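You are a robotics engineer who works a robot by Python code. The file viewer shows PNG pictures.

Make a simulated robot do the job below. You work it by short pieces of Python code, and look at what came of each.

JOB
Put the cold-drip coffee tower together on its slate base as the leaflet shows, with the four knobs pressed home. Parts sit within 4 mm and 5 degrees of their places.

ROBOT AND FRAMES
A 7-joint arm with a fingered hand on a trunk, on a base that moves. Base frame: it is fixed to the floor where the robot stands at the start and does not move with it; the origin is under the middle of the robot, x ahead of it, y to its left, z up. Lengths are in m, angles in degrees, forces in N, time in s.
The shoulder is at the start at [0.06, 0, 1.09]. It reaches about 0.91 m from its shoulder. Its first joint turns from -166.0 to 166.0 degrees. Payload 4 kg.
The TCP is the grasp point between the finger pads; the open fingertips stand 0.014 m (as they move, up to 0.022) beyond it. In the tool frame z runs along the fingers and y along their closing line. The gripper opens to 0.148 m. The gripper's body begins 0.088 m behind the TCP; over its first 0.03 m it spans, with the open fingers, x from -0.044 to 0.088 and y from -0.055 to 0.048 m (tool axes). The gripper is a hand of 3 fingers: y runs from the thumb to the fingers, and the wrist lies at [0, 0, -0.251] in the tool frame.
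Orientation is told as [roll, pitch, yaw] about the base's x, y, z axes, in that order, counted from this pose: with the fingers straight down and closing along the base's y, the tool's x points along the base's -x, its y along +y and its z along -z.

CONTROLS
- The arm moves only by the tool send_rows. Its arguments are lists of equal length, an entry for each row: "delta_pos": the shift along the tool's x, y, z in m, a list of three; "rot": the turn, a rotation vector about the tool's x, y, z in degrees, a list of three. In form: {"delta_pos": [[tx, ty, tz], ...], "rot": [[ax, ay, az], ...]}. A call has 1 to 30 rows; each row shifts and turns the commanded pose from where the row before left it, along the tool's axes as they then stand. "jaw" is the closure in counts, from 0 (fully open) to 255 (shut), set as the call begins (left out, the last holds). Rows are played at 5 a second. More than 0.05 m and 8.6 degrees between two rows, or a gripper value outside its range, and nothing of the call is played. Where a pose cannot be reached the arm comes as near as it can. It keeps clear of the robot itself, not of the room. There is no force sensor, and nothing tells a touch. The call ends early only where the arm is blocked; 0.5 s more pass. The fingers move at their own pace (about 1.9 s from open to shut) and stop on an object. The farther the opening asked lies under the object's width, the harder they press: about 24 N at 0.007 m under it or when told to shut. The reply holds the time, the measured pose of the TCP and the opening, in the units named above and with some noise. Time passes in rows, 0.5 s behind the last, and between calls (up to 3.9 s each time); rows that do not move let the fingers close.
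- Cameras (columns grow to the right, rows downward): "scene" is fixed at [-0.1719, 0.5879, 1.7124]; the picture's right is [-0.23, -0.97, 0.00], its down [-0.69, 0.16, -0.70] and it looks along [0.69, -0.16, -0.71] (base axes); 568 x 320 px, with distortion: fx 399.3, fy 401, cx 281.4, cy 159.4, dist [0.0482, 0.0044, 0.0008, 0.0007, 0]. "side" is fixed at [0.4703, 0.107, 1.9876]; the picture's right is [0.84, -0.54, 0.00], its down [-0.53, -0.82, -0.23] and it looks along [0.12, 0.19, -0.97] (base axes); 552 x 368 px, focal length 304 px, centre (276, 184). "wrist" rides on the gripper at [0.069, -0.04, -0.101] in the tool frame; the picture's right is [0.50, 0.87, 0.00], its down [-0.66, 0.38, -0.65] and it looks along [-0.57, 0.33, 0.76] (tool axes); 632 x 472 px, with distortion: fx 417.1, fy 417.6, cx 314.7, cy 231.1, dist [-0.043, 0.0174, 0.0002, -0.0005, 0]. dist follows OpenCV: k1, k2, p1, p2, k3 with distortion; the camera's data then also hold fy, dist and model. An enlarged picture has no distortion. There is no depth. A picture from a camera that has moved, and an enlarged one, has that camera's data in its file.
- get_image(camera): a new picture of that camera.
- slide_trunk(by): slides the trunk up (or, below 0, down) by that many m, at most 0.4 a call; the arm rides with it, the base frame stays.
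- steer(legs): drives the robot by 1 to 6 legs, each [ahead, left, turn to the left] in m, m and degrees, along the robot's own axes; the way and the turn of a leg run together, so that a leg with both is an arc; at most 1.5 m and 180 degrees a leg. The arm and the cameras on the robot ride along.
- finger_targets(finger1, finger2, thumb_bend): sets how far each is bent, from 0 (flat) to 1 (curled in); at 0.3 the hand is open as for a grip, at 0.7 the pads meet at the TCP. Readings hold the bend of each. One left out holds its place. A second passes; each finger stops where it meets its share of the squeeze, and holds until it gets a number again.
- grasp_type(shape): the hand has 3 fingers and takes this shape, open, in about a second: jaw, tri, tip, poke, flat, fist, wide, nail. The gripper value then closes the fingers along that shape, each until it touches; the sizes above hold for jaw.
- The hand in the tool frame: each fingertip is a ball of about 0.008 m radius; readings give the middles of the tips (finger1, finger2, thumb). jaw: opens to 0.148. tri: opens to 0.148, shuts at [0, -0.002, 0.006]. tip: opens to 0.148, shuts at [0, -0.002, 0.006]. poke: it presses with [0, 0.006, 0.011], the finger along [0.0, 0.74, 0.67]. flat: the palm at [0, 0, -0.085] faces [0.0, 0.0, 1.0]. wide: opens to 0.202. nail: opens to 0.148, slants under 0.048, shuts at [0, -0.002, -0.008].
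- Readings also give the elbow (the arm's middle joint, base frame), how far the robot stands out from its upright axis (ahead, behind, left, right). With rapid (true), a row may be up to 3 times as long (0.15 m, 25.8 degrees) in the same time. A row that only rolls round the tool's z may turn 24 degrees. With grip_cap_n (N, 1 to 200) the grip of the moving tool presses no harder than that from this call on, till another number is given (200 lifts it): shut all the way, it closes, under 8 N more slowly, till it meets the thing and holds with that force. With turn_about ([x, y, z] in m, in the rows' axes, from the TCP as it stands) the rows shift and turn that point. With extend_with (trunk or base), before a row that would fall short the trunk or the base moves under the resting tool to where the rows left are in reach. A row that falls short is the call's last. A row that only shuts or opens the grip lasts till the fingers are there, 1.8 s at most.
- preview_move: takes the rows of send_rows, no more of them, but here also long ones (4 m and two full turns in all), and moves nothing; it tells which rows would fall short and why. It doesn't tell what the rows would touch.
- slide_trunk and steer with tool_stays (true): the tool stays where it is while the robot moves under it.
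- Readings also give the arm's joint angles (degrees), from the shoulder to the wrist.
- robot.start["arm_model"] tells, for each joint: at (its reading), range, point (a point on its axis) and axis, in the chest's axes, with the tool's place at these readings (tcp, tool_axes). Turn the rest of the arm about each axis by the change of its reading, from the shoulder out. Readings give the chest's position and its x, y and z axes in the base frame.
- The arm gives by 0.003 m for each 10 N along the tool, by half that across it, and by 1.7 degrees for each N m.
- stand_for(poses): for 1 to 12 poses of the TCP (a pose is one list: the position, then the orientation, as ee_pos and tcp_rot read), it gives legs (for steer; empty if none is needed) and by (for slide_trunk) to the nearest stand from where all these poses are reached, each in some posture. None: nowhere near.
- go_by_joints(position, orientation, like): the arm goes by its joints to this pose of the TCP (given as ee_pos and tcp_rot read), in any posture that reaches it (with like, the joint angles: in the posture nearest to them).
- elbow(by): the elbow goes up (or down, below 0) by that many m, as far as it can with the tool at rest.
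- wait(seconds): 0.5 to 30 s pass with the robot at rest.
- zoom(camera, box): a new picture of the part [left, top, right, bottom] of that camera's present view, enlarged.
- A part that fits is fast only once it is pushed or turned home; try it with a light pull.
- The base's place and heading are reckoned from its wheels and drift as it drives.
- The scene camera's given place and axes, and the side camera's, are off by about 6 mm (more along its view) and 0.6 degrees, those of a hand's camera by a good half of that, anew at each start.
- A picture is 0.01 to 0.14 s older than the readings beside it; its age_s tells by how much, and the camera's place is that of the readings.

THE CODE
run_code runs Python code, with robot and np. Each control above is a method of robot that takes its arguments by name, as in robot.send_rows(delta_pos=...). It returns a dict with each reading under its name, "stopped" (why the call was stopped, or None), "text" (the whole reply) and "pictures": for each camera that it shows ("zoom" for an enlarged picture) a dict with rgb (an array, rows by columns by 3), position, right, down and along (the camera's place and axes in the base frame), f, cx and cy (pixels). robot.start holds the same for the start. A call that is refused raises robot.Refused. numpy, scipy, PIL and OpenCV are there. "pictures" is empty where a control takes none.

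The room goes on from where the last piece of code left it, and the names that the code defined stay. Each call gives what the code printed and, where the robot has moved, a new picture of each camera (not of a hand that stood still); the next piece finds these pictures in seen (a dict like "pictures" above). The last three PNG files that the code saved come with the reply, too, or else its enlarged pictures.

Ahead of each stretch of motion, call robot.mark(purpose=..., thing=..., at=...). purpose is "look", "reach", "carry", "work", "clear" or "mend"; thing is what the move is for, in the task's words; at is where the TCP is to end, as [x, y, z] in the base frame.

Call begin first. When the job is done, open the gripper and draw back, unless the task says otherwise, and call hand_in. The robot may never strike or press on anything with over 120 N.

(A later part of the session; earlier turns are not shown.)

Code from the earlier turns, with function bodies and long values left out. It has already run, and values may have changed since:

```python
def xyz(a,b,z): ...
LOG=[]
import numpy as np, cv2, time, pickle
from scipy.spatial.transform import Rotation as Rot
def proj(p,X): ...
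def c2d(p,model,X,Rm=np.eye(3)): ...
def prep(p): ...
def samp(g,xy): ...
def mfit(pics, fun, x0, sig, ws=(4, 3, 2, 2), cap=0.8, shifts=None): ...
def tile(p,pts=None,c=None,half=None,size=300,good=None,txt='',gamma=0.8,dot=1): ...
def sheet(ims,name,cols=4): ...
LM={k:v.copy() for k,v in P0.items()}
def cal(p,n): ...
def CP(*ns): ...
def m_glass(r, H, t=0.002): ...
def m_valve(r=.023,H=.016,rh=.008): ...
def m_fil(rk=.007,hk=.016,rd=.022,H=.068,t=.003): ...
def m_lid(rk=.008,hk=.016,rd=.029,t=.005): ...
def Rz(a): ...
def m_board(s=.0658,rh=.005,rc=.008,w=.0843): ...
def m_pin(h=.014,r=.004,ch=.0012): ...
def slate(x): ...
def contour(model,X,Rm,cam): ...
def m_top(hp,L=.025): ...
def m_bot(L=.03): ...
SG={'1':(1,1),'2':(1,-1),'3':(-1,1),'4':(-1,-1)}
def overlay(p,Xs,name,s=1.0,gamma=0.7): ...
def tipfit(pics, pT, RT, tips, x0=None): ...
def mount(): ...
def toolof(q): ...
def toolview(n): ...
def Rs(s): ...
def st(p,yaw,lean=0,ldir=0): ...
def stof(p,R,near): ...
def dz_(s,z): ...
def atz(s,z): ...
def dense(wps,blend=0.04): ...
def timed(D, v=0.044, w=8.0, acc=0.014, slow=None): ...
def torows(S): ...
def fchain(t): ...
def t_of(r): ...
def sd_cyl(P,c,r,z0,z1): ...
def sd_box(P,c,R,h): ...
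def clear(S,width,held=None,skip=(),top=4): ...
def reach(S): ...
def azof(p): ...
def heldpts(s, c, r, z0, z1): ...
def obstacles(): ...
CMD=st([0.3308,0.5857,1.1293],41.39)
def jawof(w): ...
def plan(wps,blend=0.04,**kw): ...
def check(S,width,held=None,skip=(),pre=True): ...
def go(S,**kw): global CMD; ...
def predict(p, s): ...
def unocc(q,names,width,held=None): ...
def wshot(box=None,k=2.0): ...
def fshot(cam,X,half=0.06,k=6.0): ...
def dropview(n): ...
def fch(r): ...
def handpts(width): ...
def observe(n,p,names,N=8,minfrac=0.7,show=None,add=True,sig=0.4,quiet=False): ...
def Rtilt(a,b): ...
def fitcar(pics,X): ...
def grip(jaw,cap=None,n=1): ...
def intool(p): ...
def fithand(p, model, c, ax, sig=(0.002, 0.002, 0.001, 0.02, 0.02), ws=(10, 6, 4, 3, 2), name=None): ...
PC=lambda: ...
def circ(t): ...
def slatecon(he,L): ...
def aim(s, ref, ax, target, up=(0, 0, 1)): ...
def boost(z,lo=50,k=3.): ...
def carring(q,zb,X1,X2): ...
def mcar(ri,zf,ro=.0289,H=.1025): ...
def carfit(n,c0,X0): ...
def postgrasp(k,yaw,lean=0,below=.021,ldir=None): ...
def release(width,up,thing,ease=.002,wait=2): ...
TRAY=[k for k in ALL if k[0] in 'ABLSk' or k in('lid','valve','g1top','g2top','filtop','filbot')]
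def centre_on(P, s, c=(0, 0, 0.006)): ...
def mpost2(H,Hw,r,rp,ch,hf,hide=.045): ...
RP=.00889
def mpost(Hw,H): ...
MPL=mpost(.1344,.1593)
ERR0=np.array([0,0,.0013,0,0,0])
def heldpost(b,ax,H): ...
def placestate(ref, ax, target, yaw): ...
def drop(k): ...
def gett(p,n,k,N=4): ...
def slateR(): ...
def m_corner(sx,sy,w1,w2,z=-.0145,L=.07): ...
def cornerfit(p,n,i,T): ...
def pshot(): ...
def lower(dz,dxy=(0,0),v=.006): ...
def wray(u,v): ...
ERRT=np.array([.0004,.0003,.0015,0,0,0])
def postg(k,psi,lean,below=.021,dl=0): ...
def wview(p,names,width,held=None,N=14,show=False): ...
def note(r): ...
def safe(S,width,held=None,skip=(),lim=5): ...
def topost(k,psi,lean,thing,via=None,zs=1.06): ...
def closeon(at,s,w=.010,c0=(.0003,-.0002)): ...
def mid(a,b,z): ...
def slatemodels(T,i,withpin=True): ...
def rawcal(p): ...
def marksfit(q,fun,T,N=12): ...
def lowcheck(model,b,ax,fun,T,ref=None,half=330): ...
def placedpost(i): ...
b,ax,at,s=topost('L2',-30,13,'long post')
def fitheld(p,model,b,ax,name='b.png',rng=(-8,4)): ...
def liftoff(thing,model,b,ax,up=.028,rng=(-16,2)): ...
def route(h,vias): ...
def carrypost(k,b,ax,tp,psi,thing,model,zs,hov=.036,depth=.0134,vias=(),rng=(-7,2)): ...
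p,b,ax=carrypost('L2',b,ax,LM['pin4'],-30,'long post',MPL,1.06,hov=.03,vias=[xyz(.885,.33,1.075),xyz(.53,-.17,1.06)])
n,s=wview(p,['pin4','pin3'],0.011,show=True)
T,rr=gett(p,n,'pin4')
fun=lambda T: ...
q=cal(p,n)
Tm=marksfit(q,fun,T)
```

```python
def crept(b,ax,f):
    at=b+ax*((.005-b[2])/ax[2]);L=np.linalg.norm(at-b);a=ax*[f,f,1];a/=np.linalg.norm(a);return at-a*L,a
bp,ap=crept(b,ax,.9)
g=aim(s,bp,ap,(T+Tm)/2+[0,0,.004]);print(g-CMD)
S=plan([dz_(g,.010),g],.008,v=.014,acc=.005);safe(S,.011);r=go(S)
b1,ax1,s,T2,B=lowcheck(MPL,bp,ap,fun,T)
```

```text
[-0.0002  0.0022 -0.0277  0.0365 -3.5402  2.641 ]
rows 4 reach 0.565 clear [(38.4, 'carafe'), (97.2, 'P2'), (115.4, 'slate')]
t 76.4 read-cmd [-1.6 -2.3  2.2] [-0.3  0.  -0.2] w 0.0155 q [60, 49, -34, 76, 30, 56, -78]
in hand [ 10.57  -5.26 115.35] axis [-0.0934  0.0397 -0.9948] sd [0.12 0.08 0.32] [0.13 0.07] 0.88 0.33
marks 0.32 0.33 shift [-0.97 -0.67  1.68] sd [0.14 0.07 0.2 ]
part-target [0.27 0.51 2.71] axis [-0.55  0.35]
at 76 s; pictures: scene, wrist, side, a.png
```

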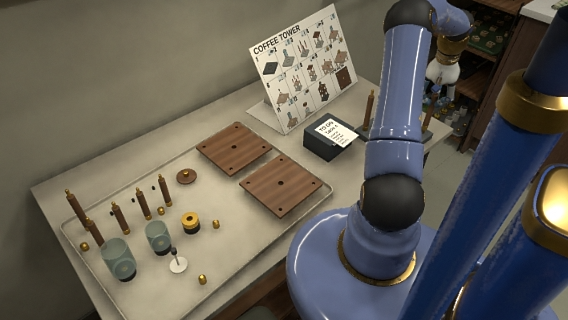

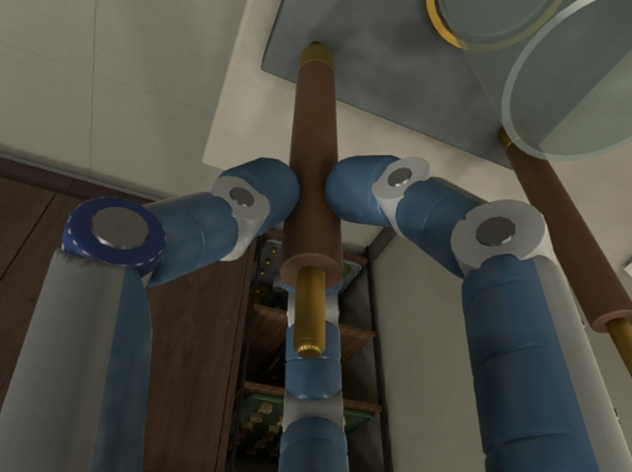

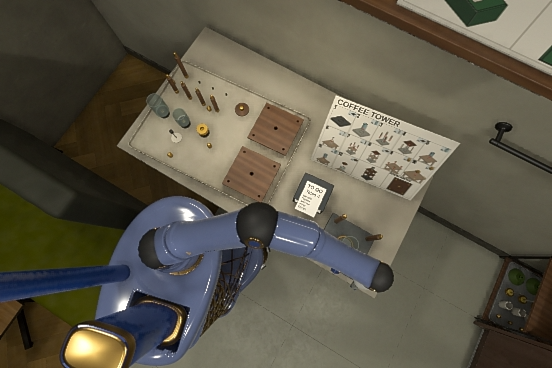

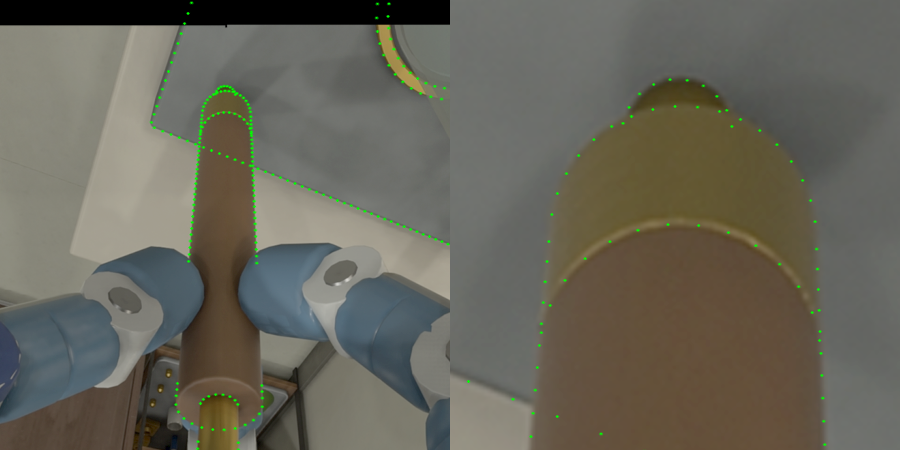

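```python
r=lower(.0178,(-.0007,-.0001))
b2,ax2,s,T2,B=lowcheck(MPL,b1,ax1,fun,T)
```

```text
t 77.5 read-cmd [-2.  -2.2  3.2] [-0.2  0.2 -0.2] w 0.0159 q [61, 51, -33, 77, 31, 54, -78]
in hand [ 10.02  -4.86 115.52] axis [-0.0899  0.0373 -0.9953] sd [0.11 0.08 0.33] [0.13 0.07] 0.86 0.27
marks 0.31 0.36 shift [-0.15 -0.07  0.31] sd [0.12 0.07 0.17]
part-target [  0.42  -0.4  -13.51] axis [-0.83  0.49]
at 77 s; pictures: scene, wrist, side, a.png
```

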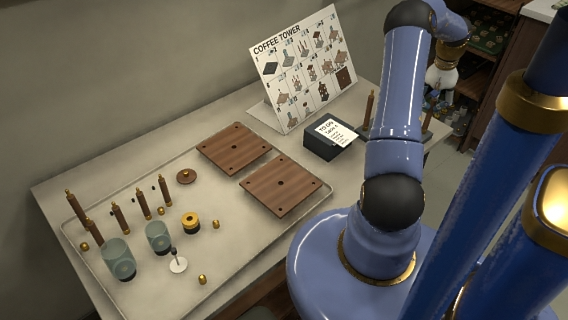

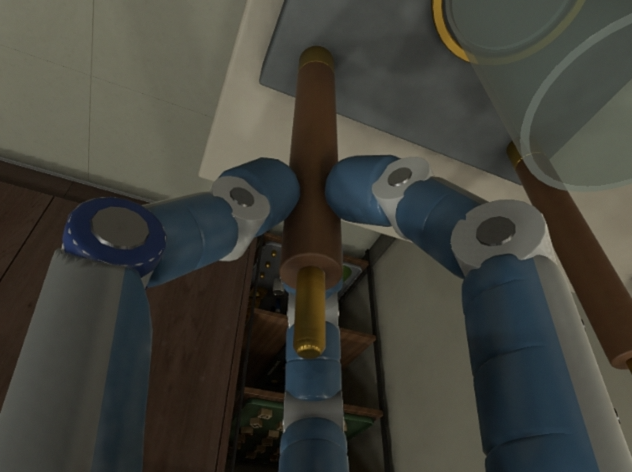

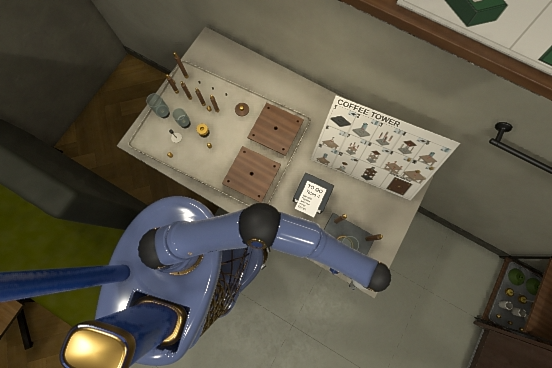

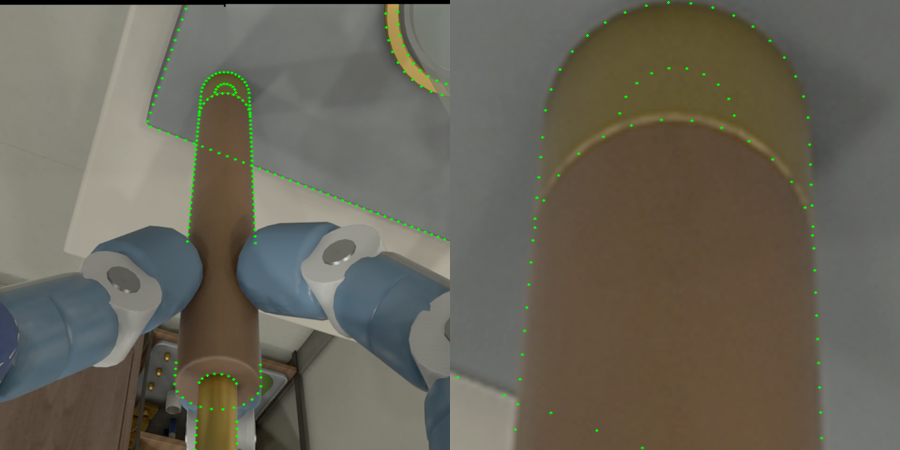

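```python
placedpost('4')
r=release(.045,.075,'long post')
b,ax,at,s=topost('L1',-30,20.5,'long post')
```

```text
t 79.3 read-cmd [-3.5 -2.3  2. ] [-0.2  0.2 -0.2] w 0.0473 q [60, 46, -37, 73, 29, 63, -77]
rows 30 reach 0.647 clear [(9.4, 'L1'), (19.0, 'S1'), (22.8, 'P4')]
t 85.9 read-cmd [ 0.1 -0.9  1.4] [-0.4  0.   0. ] w 0.0472 q [-22, 66, -1, 43, 2, 49, -60]
w26 [] of 29 max px 0 true-cmd [-0.7  0.4  1.9] [-0.3   0.17 -0.01]
in hand [ 33.77 -19.35 113.13] axis [-0.3035  0.1756 -0.9365] sd [0.15 0.1  0.15] [0.09 0.06] 0.77 0.33
at tips [-1.2778  0.9226  5.    ] map [-1.2056 -0.4208  5.    ]
at 86 s; pictures: scene, wrist, side, a.png
```

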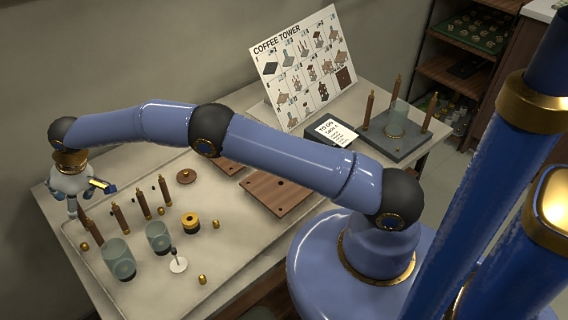

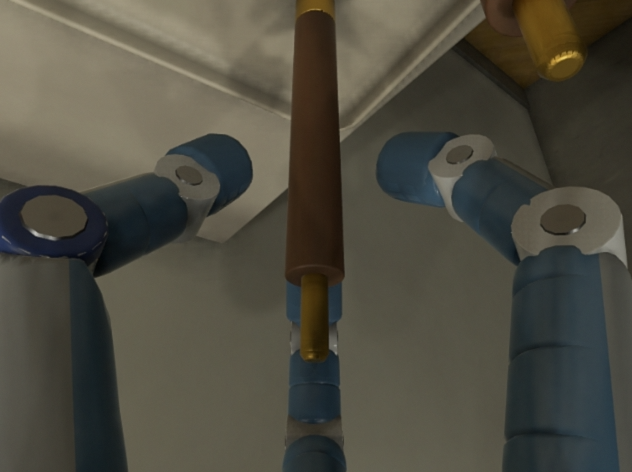

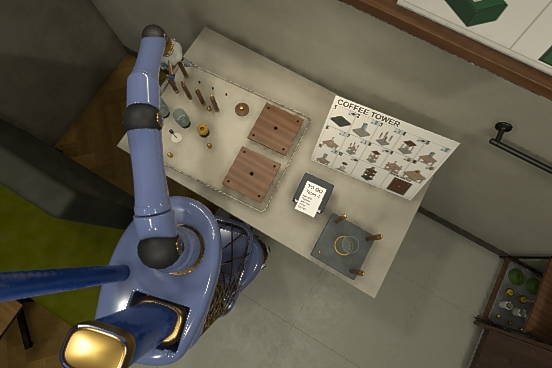

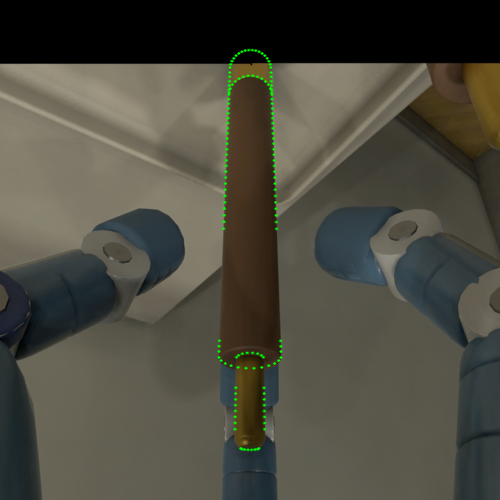

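```python
dropview('w26')
closeon(at*[.7,.7,1],s)
b,ax=liftoff('long post',MPL,b-np.r_[at[:2],0],ax,up=.03)
```

```text
t 86.9 read-cmd [-1.2 -1.9  0.6] [-0.4  0.   0. ] w 0.0207 q [-22, 67, -1, 42, 2, 49, -60]
[[0.0114, 0.007, 0.0043], [-0.0134, 0.0072, 0.004], [-0.0009, -0.0129, 0.0039]]
t 88.3 read-cmd [ 0.2 -0.3  2.3] [-0.4  0.1  0.1] w 0.0191 q [-22, 65, -1, 40, 1, 53, -60]
[[0.0114, 0.007, 0.0043], [-0.0124, 0.0074, 0.0041], [-0.0009, -0.0129, 0.0039]]
in hand [ 27.45 -16.77 114.78] axis [-0.2272  0.1442 -0.9631] sd [0.09 0.07 0.22] [0.15 0.09] 0.85 0.33
at 88 s; pictures: scene, wrist, side, b.png
```

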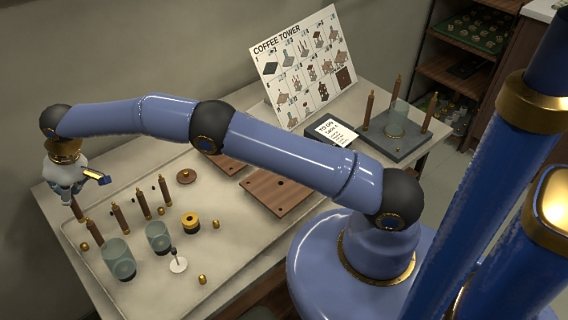

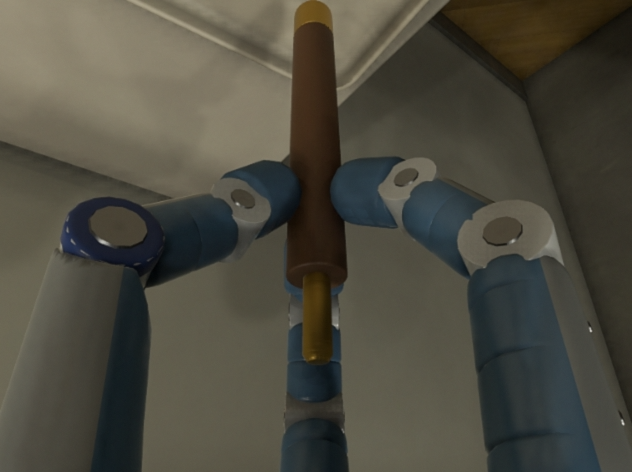

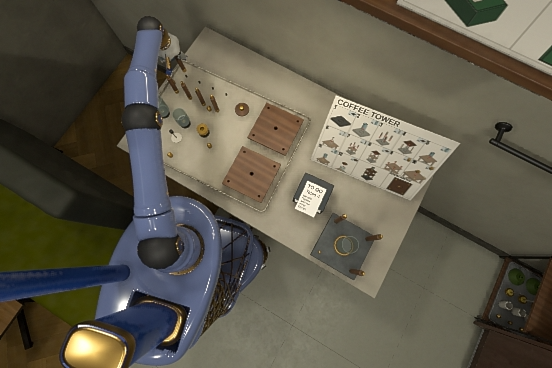

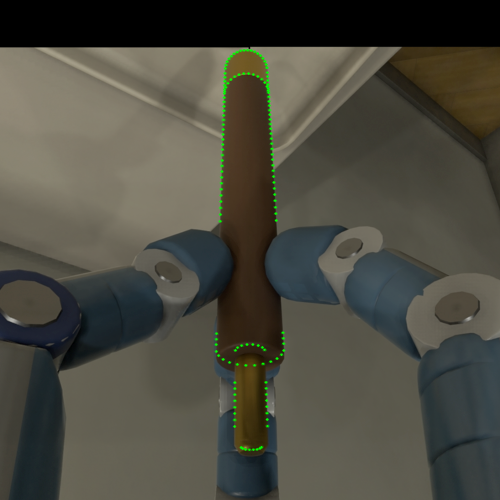

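```python
bp,ap=crept(b,ax,.6)
p,b,ax=carrypost('L1',bp,ap,LM['pin3'],-30,'long post',MPL,1.06,hov=.028,vias=[xyz(.90,.35,1.075),xyz(.56,-.12,1.06)],rng=(-5,5))
n,s=wview(p,['pin3'],0.011,show=True)
T=LM['pin3'].copy();fun=lambda T:slatemodels(T,'3');q=cal(p,n);q['_g']=p['_g'];Tm=marksfit(q,fun,T)
print('bottom-pin',(s[:3]+Rs(s)@b-Tm)*1e3,'axis',np.degrees(Rs(s)@ax)[:2])
```

```text
rows 26 reach 0.646 clear [(35.1, 'tray'), (36.6, 'S4'), (36.8, 'slate')]
t 94.2 read-cmd [-4.1  0.4  0.7] [ 0.1 -0.2 -0.1] w 0.0191 q [44, 28, -38, 109, 27, 40, -83]
in hand [ 18.39 -12.72 117.23] axis [-0.1469  0.1101 -0.983 ] sd [0.1  0.07 0.28] [0.17 0.1 ] 0.8 0.27
w27 ['pin3'] of 1 max px 0.2 true-cmd [-2.1 -0.   0.2] [ 0.04 -0.27 -0.16]
marks 0.51 0.43 shift [-0.56  0.03  0.53] sd [0.1  0.07 0.18]
bottom-pin [-4.5471 -0.542  26.2388] axis [1.5759 0.3218]
at 94 s; pictures: scene, wrist, side, b.png, v.png
```

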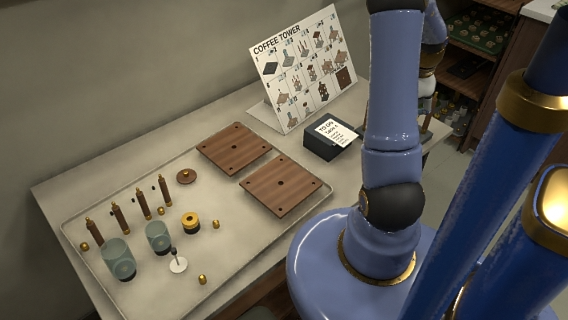

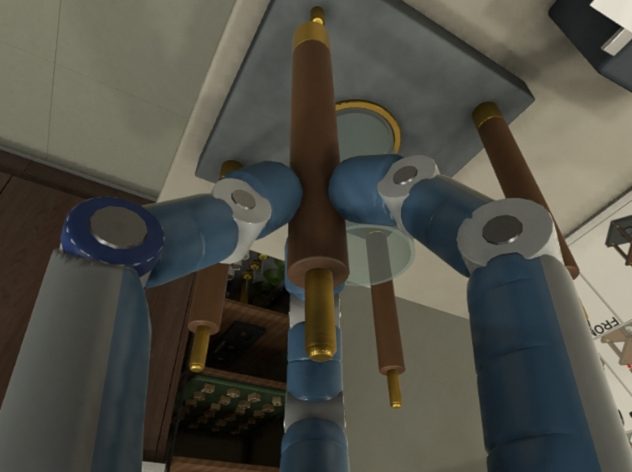

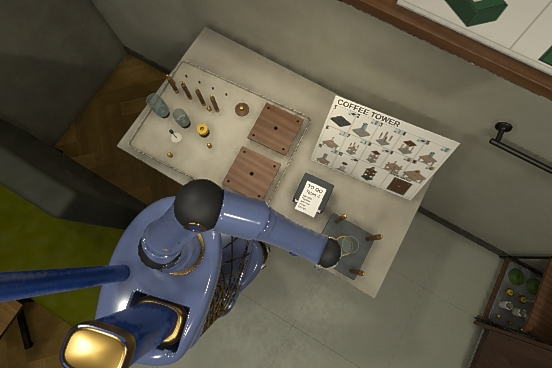

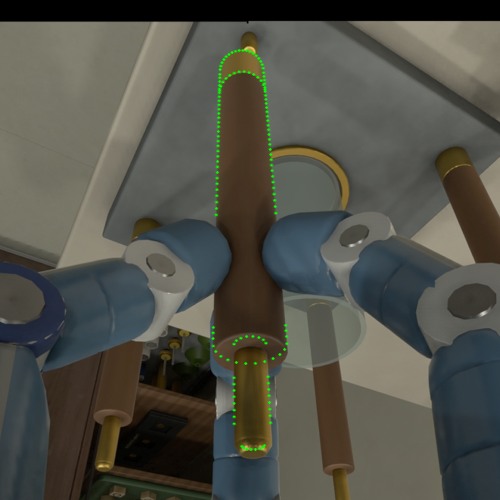

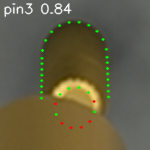

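```python
def fithand(p,model,c,ax,sig=(.002,.002,.001,.02,.02),ws=(10,6,4,3,2),name=None,starts=(-3,-1.5,0,1.5,3)):
    q=intool(p);prep(p);q['_g']=p['_g'];ax=np.array(ax,float)/np.linalg.norm(ax);c=np.array(c,float)
    e1=np.cross([0,1,0],ax);e1/=np.linalg.norm(e1);B=np.array([e1,np.cross(ax,e1),ax]).T
    f=lambda x:[(model,x[:3],B@Rtilt(*x[3:]))];best=None;v=c-q['position'];v=v/abs(v@ax)
    for t in starts:
        x,sd,fr,rms=mfit([q],f,[*(c-v*t*1e-3),0,0],sig,ws)
        a,nn,_=c2d(q,*f(x)[0]);G=np.linalg.norm(samp(q['_g'],a+nn*1.2)-samp(q['_g'],a-nn*1.2),axis=1);sc=np.minimum(G,1.).mean()
        if best is None or sc>best[0]:best=(sc,x,sd,fr,rms)
    sc,x,sd,fr,rms=best;R=f(x)[0][2]
    print('in hand',(x[:3]*1e3).round(2),'axis',R[:,2].round(4),'fit',round(fr,2),round(rms,2))
    if name: sheet([tile(q,c2d(q,*f(x)[0])[0],size=420)],name)
    return x[:3],R[:,2]
b,ax=fithand(p,MPL,b,ax,sig=(.002,.002,.002,.02,.02),ws=(5,4,3,2),name='b.png')
print('bottom-pin',(s[:3]+Rs(s)@b-Tm)*1e3,'axis',np.degrees(Rs(s)@ax)[:2])
```

```text
in hand [ 18.93 -13.   114.69] axis [-0.1578  0.1166 -0.9806] fit 0.89 0.27
bottom-pin [-5.3767  0.0393 28.641 ] axis [ 2.1999 -0.0788]
at 94 s; pictures: b.png
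```

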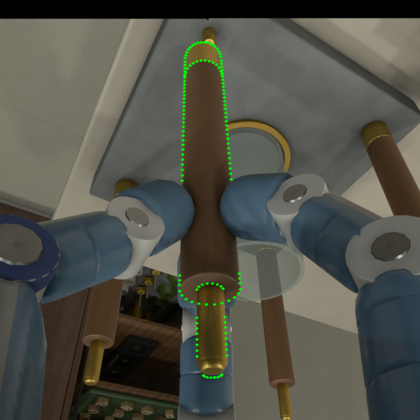

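```python
bp,ap=crept(b,ax,.92)
g=aim(s,bp,ap,Tm+[0,0,.004]);print(g-CMD)
S=plan([dz_(g,.010),g],.008,v=.014,acc=.005);safe(S,.011);r=go(S)
b1,ax1,s,T2,B=lowcheck(MPL,bp,ap,fun,T);print('crept',(Rs(s)@(b1-b))*1e3)
```

```text
[ 0.001   0.0001 -0.0246 -0.0857  1.4097  0.3188]
rows 4 reach 0.441 clear [(45.8, 'carafe'), (85.7, 'P4'), (101.5, 'P1')]
t 95.4 read-cmd [-3.   1.1  0.6] [ 0.1 -0.2 -0. ] w 0.0191 q [48, 30, -34, 111, 31, 36, -87]
in hand [ 18.45 -12.74 115.  ] axis [-0.1555  0.1157 -0.981 ] fit 0.9 0.3
marks 0.48 0.4 shift [-1.27  0.91  0.89] sd [0.09 0.07 0.17]
part-target [0.19 0.81 4.82] axis [ 0.66 -0.53]
crept [ 0.4787 -0.3312 -0.204 ]
at 95 s; pictures: scene, wrist, side, a.png
```

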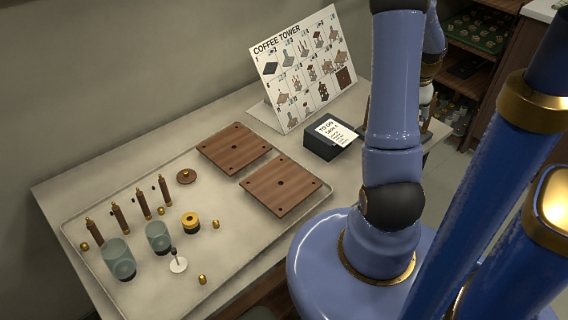

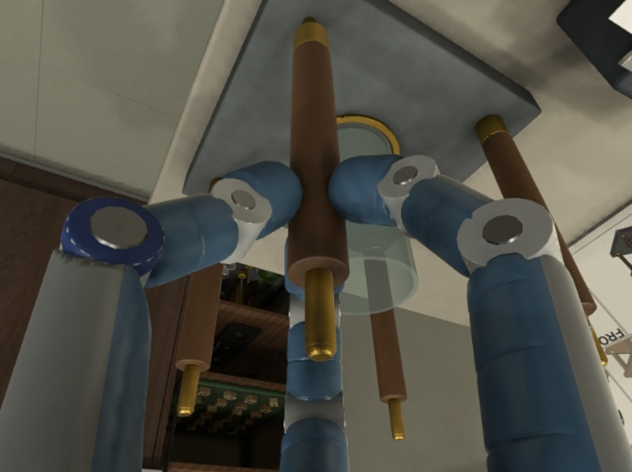

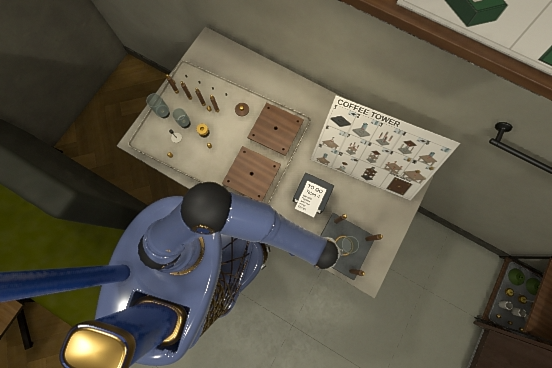

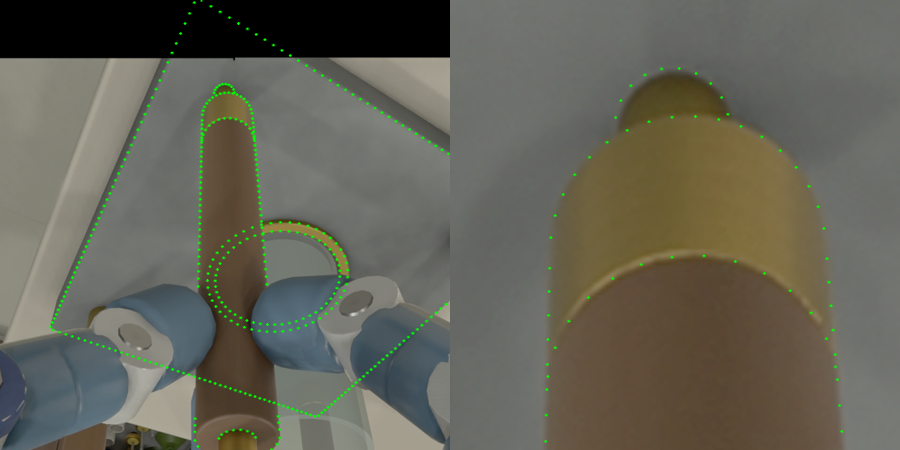

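```python
r=lower(.0195,(-.0002,-.0007))
b2,ax2,s,T2,B=lowcheck(MPL,b1,ax1,fun,T)
```

```text
t 96.9 read-cmd [-2.7 -1.2  1.6] [ 0.  -0.2 -0. ] w 0.0185 q [50, 32, -32, 112, 33, 34, -89]
in hand [ 18.53 -12.09 115.11] axis [-0.1575  0.1109 -0.9813] fit 0.89 0.28
marks 0.54 0.44 shift [-1.26 -0.03  0.79] sd [0.09 0.06 0.15]
part-target [  0.11  -0.07 -14.33] axis [ 0.34 -0.7 ]
at 97 s; pictures: scene, wrist, side, a.png
```

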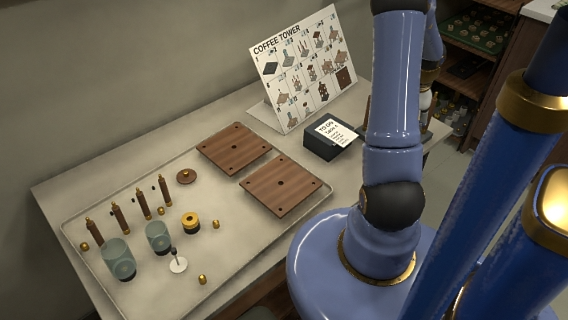

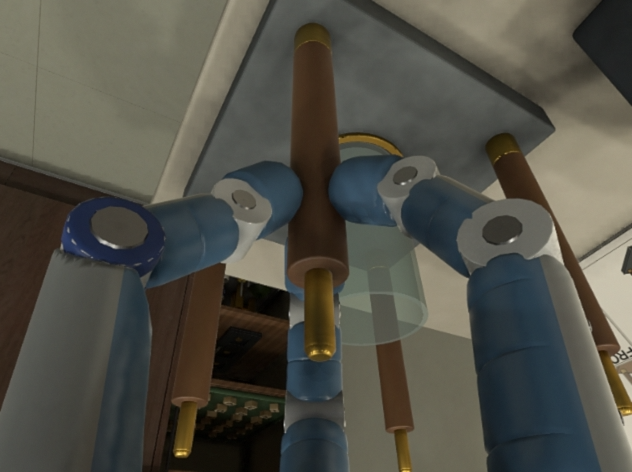

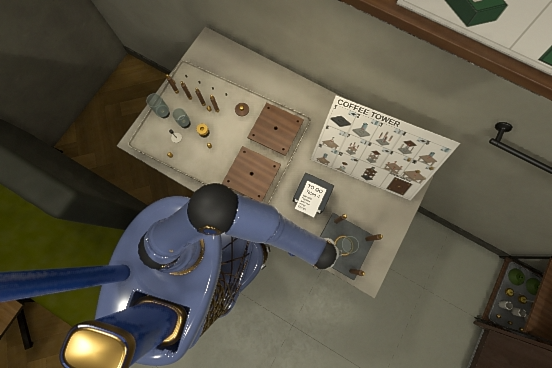

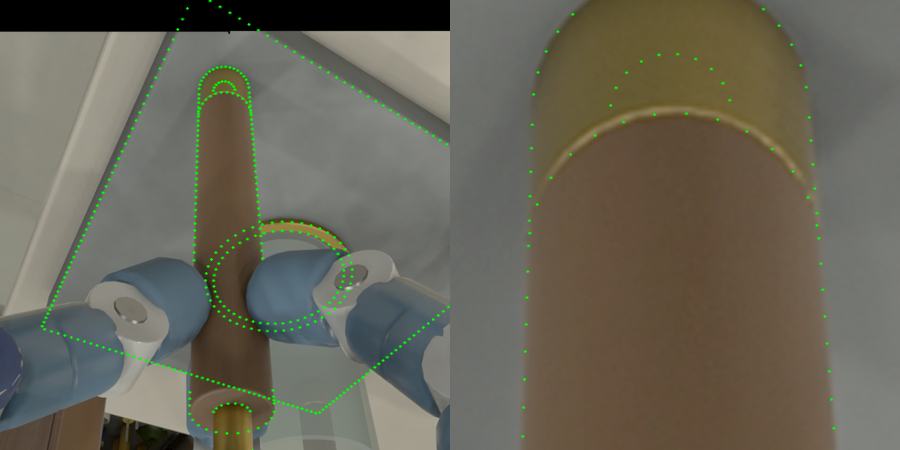

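```python
placedpost('3')
r=release(.045,.08,'long post')
p=wshot();n,s=wview(p,[],.045);q=rawcal(p);Tm=marksfit(q,lambda T:slatemodels(T,'3'),LM['pin3']);dropview(n)
w=.0845;yawA=np.arctan2(*(LM['A1']+LM['A2']-LM['A3']-LM['A4'])[1::-1]);yawB=np.arctan2(*(LM['B1']+LM['B2']-LM['B3']-LM['B4'])[1::-1]);print(np.degrees([yawA,yawB]),LM['Ac'],LM['Bc'])
for nm,c_,yw in(('A',LM['Ac'],yawA),('B',LM['Bc'],yawB)):
    x,sd,fr,rms=mfit(CP('w0','scene'),lambda x:[([('line',(-x[1],-w*.9,-x[0]),(-x[1],w*.9,-x[0])),('line',(-x[1],-w*.9,0),(-x[1],w*.9,0))],c_,Rz(yw))],[.008,w],[.002,.0005],(5,3,2));print(nm,x,fr)
def boardg(c,yw,r,depth,lean=3):
    d=np.degrees(yw)+45   # the corner that the fingers go to
    s=st(c,d-90,lean,d+180);s[:3]=c-[0,0,depth]-Rs(s)@[0,-r,.006];return s
g=boardg(LM['Ac'],yawA,.058,.002)-ERRT;h=dz_(g,.025);print(g,(g[:3]+np.array([[.0502,.029,.006],[-.0502,.029,.006],[0,-.058,.006]])@Rs(g).T-LM['Ac']+ERRT[:3])@Rz(yawA))
S=plan([atz(h,1.03),h],.12);safe(S,.1)
robot.mark(purpose='reach',thing='first wooden board',at=g[:3].tolist())
r=go(S,jaw=jawof(.100));print(r['fingertips'])
p=wshot();n,s=wview(p,TRAY,.1,show=True)
```

```text
t 98.9 read-cmd [-2.5 -0.9  1.7] [ 0.  -0.1  0. ] w 0.0449 q [43, 24, -40, 108, 25, 45, -81]
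w28 [] of 0 max px 0 true-cmd [-2.1 -1.   1.4] [-0.   -0.13  0.02]
marks 0.58 0.4 shift [-1.93  1.05  0.16] sd [0.11 0.09 0.19]
[30.952 30.945] [0.5554 0.4159 0.8568] [0.7356 0.524  0.8568]
A [0.0095 0.085 ] 0.9916666666666667
B [0.0096 0.0851] 1.0
[  0.5691   0.4721   0.8562 -14.048   -0.7282  -2.9103] [[ 0.0259  0.0969 -0.0066]
 [ 0.0969  0.0259 -0.0066]
 [ 0.     -0.     -0.002 ]]
rows 16 reach 0.447 clear [(12.0, 'A'), (23.1, 'B'), (41.0, 'tray')]
t 102.5 read-cmd [-0.4  1.3 -0.1] [-0.1 -0.1 -0.1] w 0.0974 q [0, 37, -15, 117, 14, 29, -59]
[[0.05, 0.0281, 0.0063], [-0.0505, 0.0299, 0.006], [-0.0006, -0.058, 0.0062]]
w29 ['A1', 'A2', 'B1', 'B2', 'B3', 'B4'] of 25 max px 0.4 true-cmd [ 0.4  0.9 -0.2] [-0.16 -0.15 -0.12]
at 103 s; pictures: scene, wrist, side, v.png
```

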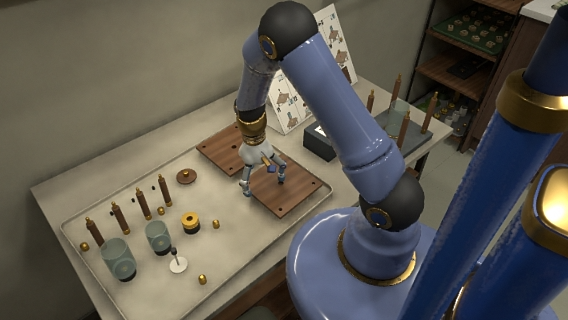

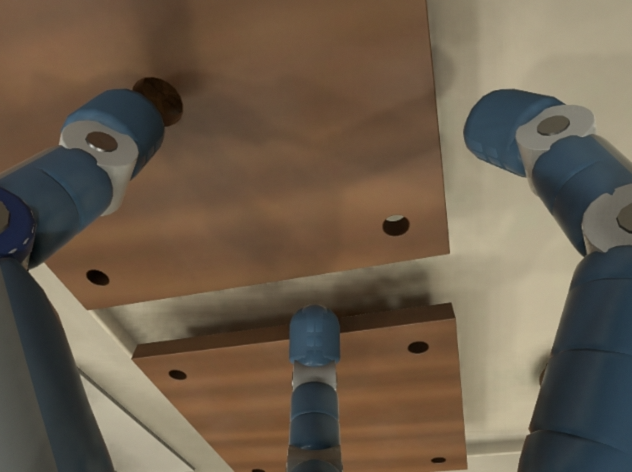

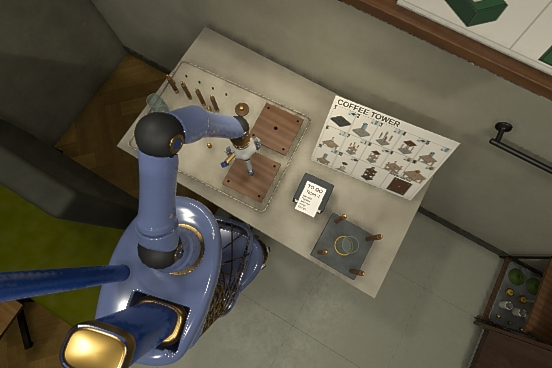

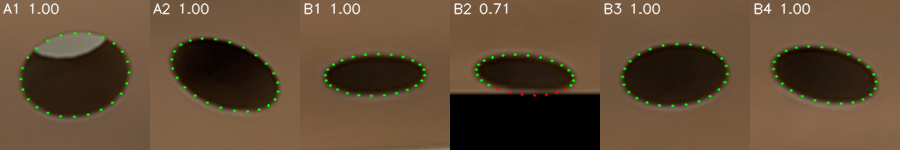

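```python
def mtop(Hw,H): # origin: the pin's tip
    d=H-Hw
    return [('ring',.0024,0,'all',10),('side',.0039,-d+.006,-.004,6),('ring',RP,-d-.0005,'back',14),('side',RP,-d-.03,-d-.002,10)]
def posttops(base,Hw,H,pics,prior=None):
    out={};ims=[];m=[('ring',RP,0,'front',18),('ring',RP,.0174,'front',10),('side',RP,.001,Hw-.002,30),('ring',RP,Hw-.0005,'back',20),('ring',RP-.0003,Hw,'front',14),('side',.0039,Hw+.004,H-.004,8),('ring',.0025,H,'back',10),('ring',.0039,Hw,'front',6)]
    for i in '1234':
        x,sd,fr,rms=mfit(pics,lambda x:[(m,x[:3],Rtilt(*x[3:]))],[*base[i],0,0],[.0007,.0007,.0005,.01,.01],(3,2,2,1.5))
        out[i]=x[:3]+Rtilt(*x[3:])@[0,0,H];print(i,'foot',((x[:3]-base[i])*1e3).round(1),'tilt',np.degrees(x[3:]).round(2),'top-nominal',((out[i]-base[i]-[0,0,H])*1e3).round(2),round(fr,2),round(rms,2))
        for q in pics[:2]: ims.append(tile(q,c2d(q,m,x[:3],Rtilt(*x[3:]))[0],c=proj(q,out[i]-[0,0,.018]),half=42,size=220,gamma=.65))
    sheet(ims[::2]+ims[1::2],'a.png',4);return out
C=PC();ps=fshot('scene',C+[0,0,.07],.15);pt=fshot('side',C+[0,0,.1],.12)
for q_ in(ps,pt):prep(q_)
BASE={i:LM['pin'+i]-[0,0,.0136] for i in '1234'}
Q=posttops(BASE,.1344,.1593,[pt,ps]);PT0=pt;PS0=ps
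print(Q)
```

```text
1 foot [ 0.4 -0.3 -0.1] tilt [-0.   -0.03] top-nominal [ 0.4  -0.36 -0.09] 0.68 0.27
2 foot [ 0.2  0.5 -0. ] tilt [-0.04  0.02] top-nominal [ 0.04  0.52 -0.03] 0.79 0.28
3 foot [ 0.4 -0.3 -0.1] tilt [ 0.   -0.04] top-nominal [ 0.4  -0.39 -0.1 ] 0.74 0.27
4 foot [ 0.3 -0.5  0. ] tilt [-0.05  0.03] top-nominal [ 0.11 -0.41  0.04] 0.88 0.33
{'1': array([0.7274, 0.0896, 1.0049]), '2': array([ 0.7873, -0.027 ,  1.0049]), '3': array([0.61  , 0.0293, 1.0049]), '4': array([ 0.67  , -0.0882,  1.005 ])}
at 103 s; pictures: a.png
```

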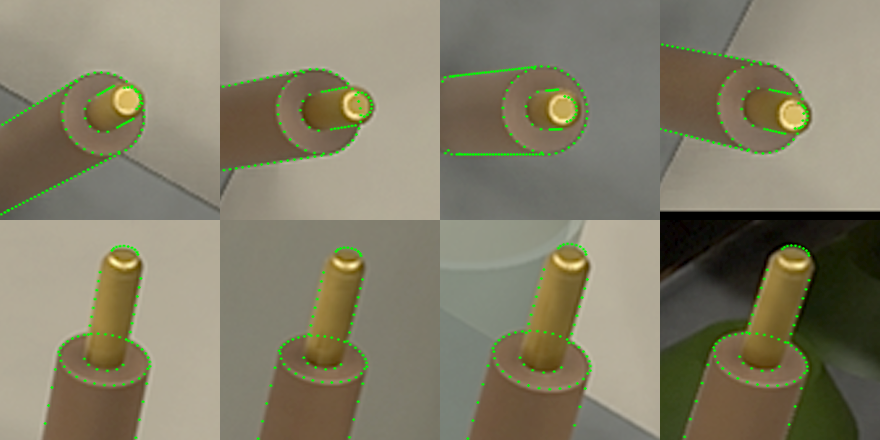

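```python
def mboard(): 
    w=.0846;s_=.0657
    return [('hole',sx*s_,sy*s_,0,.0049,24) for sx,sy in((1,1),(1,-1))]+[('line',(w,w,0),(w,-w,0),70),('line',(w,w,0),(-.01,w,0),50),('line',(w,-w,0),(.03,-w,0),20)]
def fitboard(p,c,R,name='b.png',N=14):
    q=intool(p);prep(p);q['_g']=p['_g'];m=mboard()
    f=lambda x:[(m,x[:3],R@Rot.from_rotvec(x[3:]).as_matrix())]
    x,sd,fr,rms=mfit([q],f,[*c,0,0,0],[.003,.003,.003,.03,.03,.03],(N,8,5,3,2));Rn=f(x)[0][2]
    if name: sheet([tile(q,c2d(q,*f(x)[0])[0],size=600,c=(q['cx']-100,q['cy']-80),half=480)],name)
    tp=(np.array(LOG[-1]['fingertips'])-x[:3])@Rn
    print('board in hand',(x[:3]*1e3).round(2),'fit',round(fr,2),round(rms,2),'sd',(sd[:3]*1e3).round(2),'normal',Rn[:,2].round(4),'x',Rn[:,0].round(4));print('   tips on the board',(tp*1e3).round(1).tolist())
    return x[:3],Rn
g=centre_on(LM['Ac']-[0,0,.0025],s,(0,-.058,.006));print((g-CMD)*1e3)
S=plan([dz_(g,.014),g],.008,v=.009,acc=.004);r=go(S);print(r['fingertips'])
p=wshot();n,s=wview(p,TRAY,.1)
bc,bR=fitboard(p,Rs(s).T@(LM['Ac']-s[:3]),Rs(s).T@Rz(yawA))
```

```text
[  0.1371  -0.6294 -23.9609   0.       0.       0.    ]
t 103.7 read-cmd [-0.8 -1.2  2.2] [-0.2 -0.2 -0.2] w 0.0974 q [0, 40, -14, 117, 15, 26, -60]
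[[0.05, 0.0281, 0.0063], [-0.0505, 0.0299, 0.006], [-0.0006, -0.058, 0.0062]]
w30 ['A1', 'A2', 'B3', 'B4'] of 25 max px 1.3 true-cmd [1.1 1.4 2.1] [-0.3  -0.04 -0.25]
board in hand [  0.83 -58.85   5.23] fit 0.83 0.25 sd [0.09 0.15 0.39] normal [-0.0032 -0.0535 -0.9986] x [-0.704   0.7093 -0.0358]
   tips on the board [[27.0, 96.0, -5.9], [99.1, 25.9, -5.4], [1.6, -0.5, -1.0]]
at 104 s; pictures: scene, wrist, side, b.png
```

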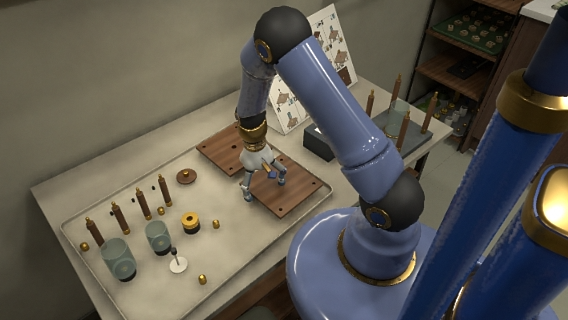

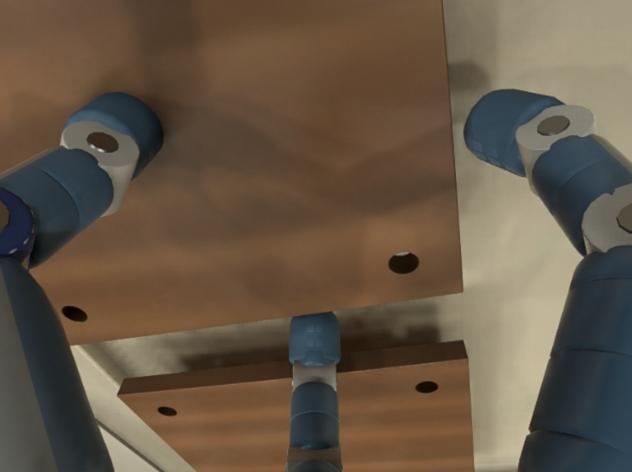

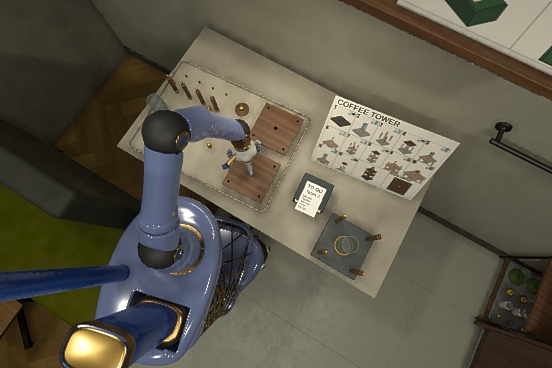

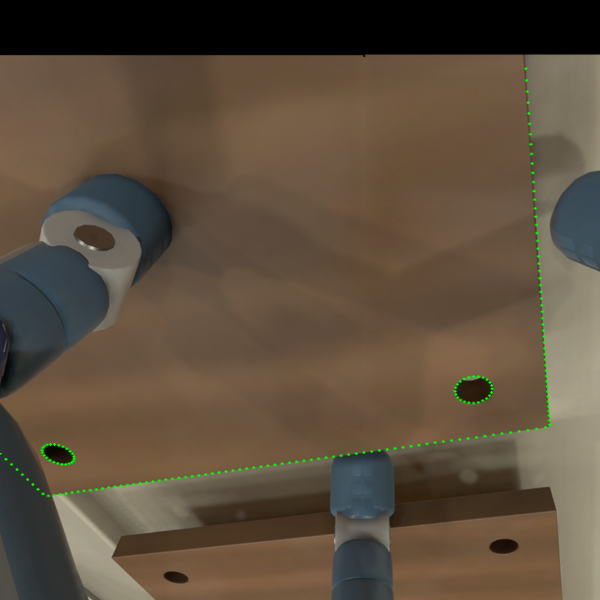

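```python
g=CMD.copy();d=Rs(CMD)@[.0008,-.0036,0];g[:2]+=d[:2];g[2]-=.001
r=go(np.array([CMD,g,g,g,g]),jaw=jawof(.088));print(r['fingertips'],r['bend'])
p=wshot();n,s=wview(p,[k for k in TRAY if k[0]!='A'],.09)
bc,bR=fitboard(p,bc+[-.0008,.0036,0],bR);print('board moved',(s[:3]+Rs(s)@bc-LM['Ac'])*1e3,np.degrees(Rot.from_matrix(Rs(s)@bR).as_euler('xyz')))
```

```text
t 104.9 read-cmd [-1.  -1.5  1.1] [-0.4  0.   0.1] w 0.0901 q [1, 40, -13, 117, 15, 25, -60]
[[0.0443, 0.0264, 0.0057], [-0.0439, 0.0265, 0.0062], [0.0001, -0.0541, 0.0067]] [0.46, 0.47, 0.45]
w31 ['B3', 'B4'] of 21 max px 0.2 true-cmd [-0.1  0.5  0.7] [-0.26  0.02 -0.02]
board in hand [ -0.1  -56.37   3.35] fit 0.75 0.21 sd [0.17 0.24 0.52] normal [-0.0052 -0.0492 -0.9988] x [-0.702   0.7115 -0.0314]
   tips on the board [[27.6, 89.5, -6.6], [89.6, 26.8, -6.7], [1.4, 1.6, -3.5]]
board moved [-1.6594 -2.0184 -0.1993] [ 0.0431  0.3238 31.104 ]
at 105 s; pictures: scene, wrist, side, b.png
```

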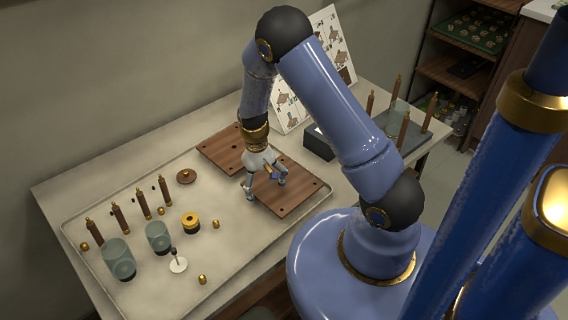

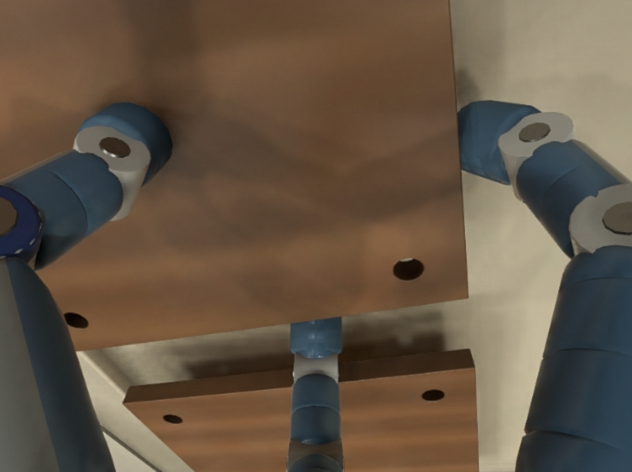

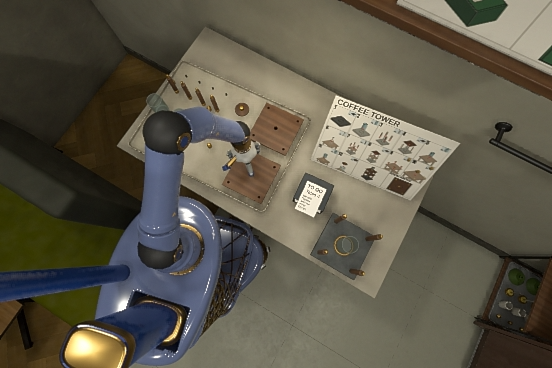

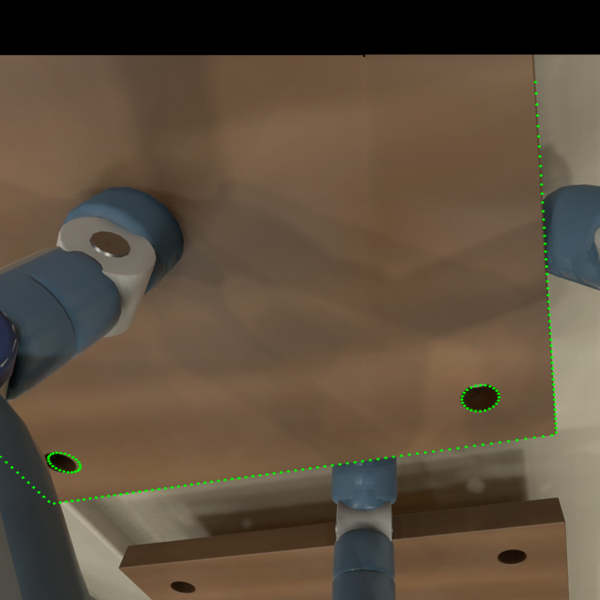

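```python
robot.mark(purpose='carry',thing='first wooden board',at=dz_(CMD,.012)[:3].tolist())
r=go(plan([dz_(CMD,.012)],v=.006,acc=.003));print(r['fingertips'])
p=wshot();bc1,bR1=fitboard(p,bc,bR,name=None,N=10)
r=note(robot.wait(seconds=1.5))
p=wshot();bc2,bR2=fitboard(p,bc1,bR1,N=8)
for c_,R_ in((bc,bR),(bc1,bR1),(bc2,bR2)): print([(proj(intool(p),c_+R_@[.0657,sy*.0657,0])).round(2).tolist() for sy in(1,-1)])
```

```text
t 106.0 read-cmd [-0.4  0.3  1.6] [-0.2 -0.1  0.1] w 0.09 q [1, 38, -14, 118, 15, 27, -60]
[[0.0443, 0.0264, 0.0057], [-0.0453, 0.0251, 0.0057], [0.0005, -0.0562, 0.0051]]
board in hand [  0.71 -57.67   2.72] fit 0.85 0.27 sd [0.1  0.15 0.39] normal [-0.0114 -0.0544 -0.9985] x [-0.7029  0.7106 -0.0307]
   tips on the board [[29.0, 89.8, -8.0], [91.1, 25.2, -7.0], [1.1, 0.8, -2.5]]
t 107.5 read-cmd [-0.3  0.3  1.4] [-0.2 -0.1  0.1] w 0.0901 q [1, 38, -14, 118, 15, 27, -60]
board in hand [  0.6  -58.11   2.66] fit 0.85 0.27 sd [0.1  0.15 0.4 ] normal [-0.011  -0.0519 -0.9986] x [-0.7033  0.7103 -0.0291]
   tips on the board [[29.2, 90.2, -7.9], [90.7, 25.3, -5.9], [1.4, 1.2, -2.5]]
[[833.39, 552.11], [167.79, 655.21]]
[[830.81, 551.7], [161.04, 651.04]]
[[828.01, 550.66], [158.13, 650.96]]
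at 107 s; pictures: scene, wrist, side, b.png
```

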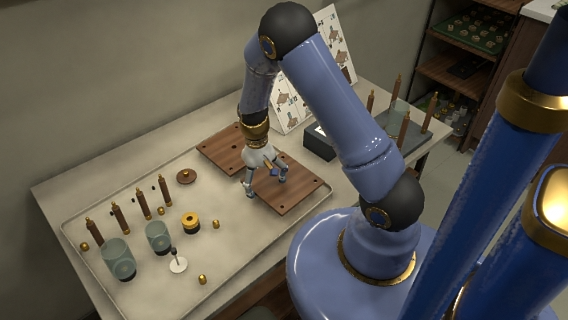

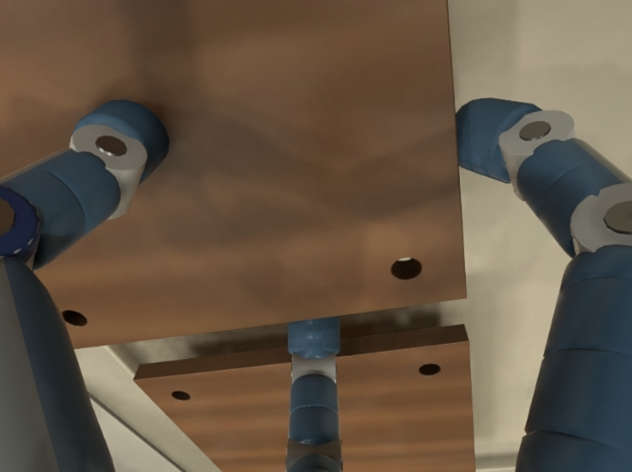

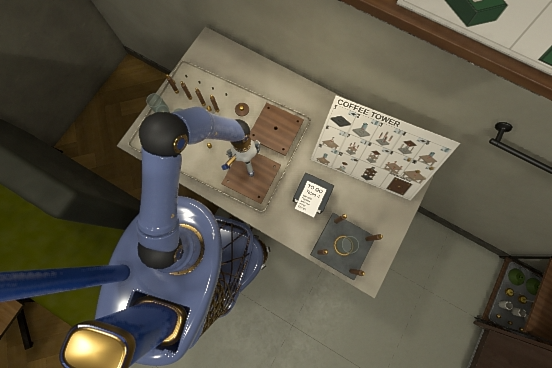

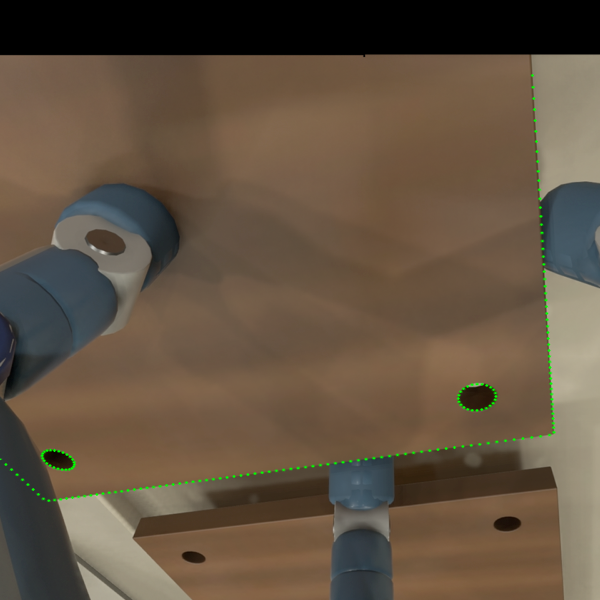

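```python
def fitrigid(Q):
    P=np.array([Q[i] for i in '1234']);c=P.mean(0);N=np.array([SG[i] for i in '1234'],float);d=P[:,:2]-c[:2]
    return c,np.arctan2((N[:,0]*d[:,1]-N[:,1]*d[:,0]).sum(),(N*d).sum())
QC,QY=fitrigid(Q);print(QC,np.degrees(QY))
def boardstate(bc,bR,c,yw,near):
    R=Rz(yw)@bR.T;return stof(np.asarray(c)-R@bc,R,near)
def heldboard(bc,bR):
    t=np.linspace(-.08,.08,9);P=[[x,y,-.005] for x in t for y in t];return np.c_[np.array(P)@bR.T+bc,np.full(len(P),.006)]
for k in('A','Ac','A1','A2','A3','A4'): drop(k)
bc,bR=bc2,bR2
h=boardstate(bc+[0,-.001,0],bR,QC+[0,0,.008+.0098],QY,-18)-np.array([-.0006,-.0008,.0015,0,0,0]);print(h)
S=plan([atz(CMD,1.05),atz(h,1.05),h],[.13,.025],v=.036,acc=.009);safe(S[2:],.09,heldboard(bc,bR),lim=4)
robot.mark(purpose='carry',thing='first wooden board',at=dz_(h,-.033)[:3].tolist())
r=go(S);print(r['fingertips'])
p=wshot();bc,bR=fitboard(p,bc,bR,N=20)
pt=fshot('side',QC,.12);ps=fshot('scene',QC,.14)
sheet([tile(pt,c=proj(pt,QC),half=260,size=600,gamma=.7),tile(ps,c=proj(ps,QC),half=330,size=600,gamma=.7)],'a.png')
```

```text
[0.6987 0.0009 1.0049] 27.25380829343813
[  0.7182   0.0578   1.0208 -18.0654  -0.3207  -3.0252]
rows 18 reach 0.562 clear [(5.5, 'P1'), (6.4, 'P2'), (6.4, 'P3')]
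t 112.0 read-cmd [-3.3 -2.   0.3] [-0.3 -0.1 -0.1] w 0.0905 q [47, 42, -29, 77, 18, 63, -108]
[[0.0458, 0.025, 0.0063], [-0.0451, 0.0244, 0.0048], [0.0005, -0.0562, 0.0051]]
board in hand [  0.66 -58.32   3.53] fit 0.83 0.27 sd [0.1  0.15 0.41] normal [-0.0076 -0.0577 -0.9983] x [-0.7046  0.7087 -0.0356]
   tips on the board [[27.1, 90.5, -7.9], [90.8, 25.6, -5.7], [1.6, 1.3, -1.7]]
at 112 s; pictures: scene, wrist, side, b.png, a.png
```

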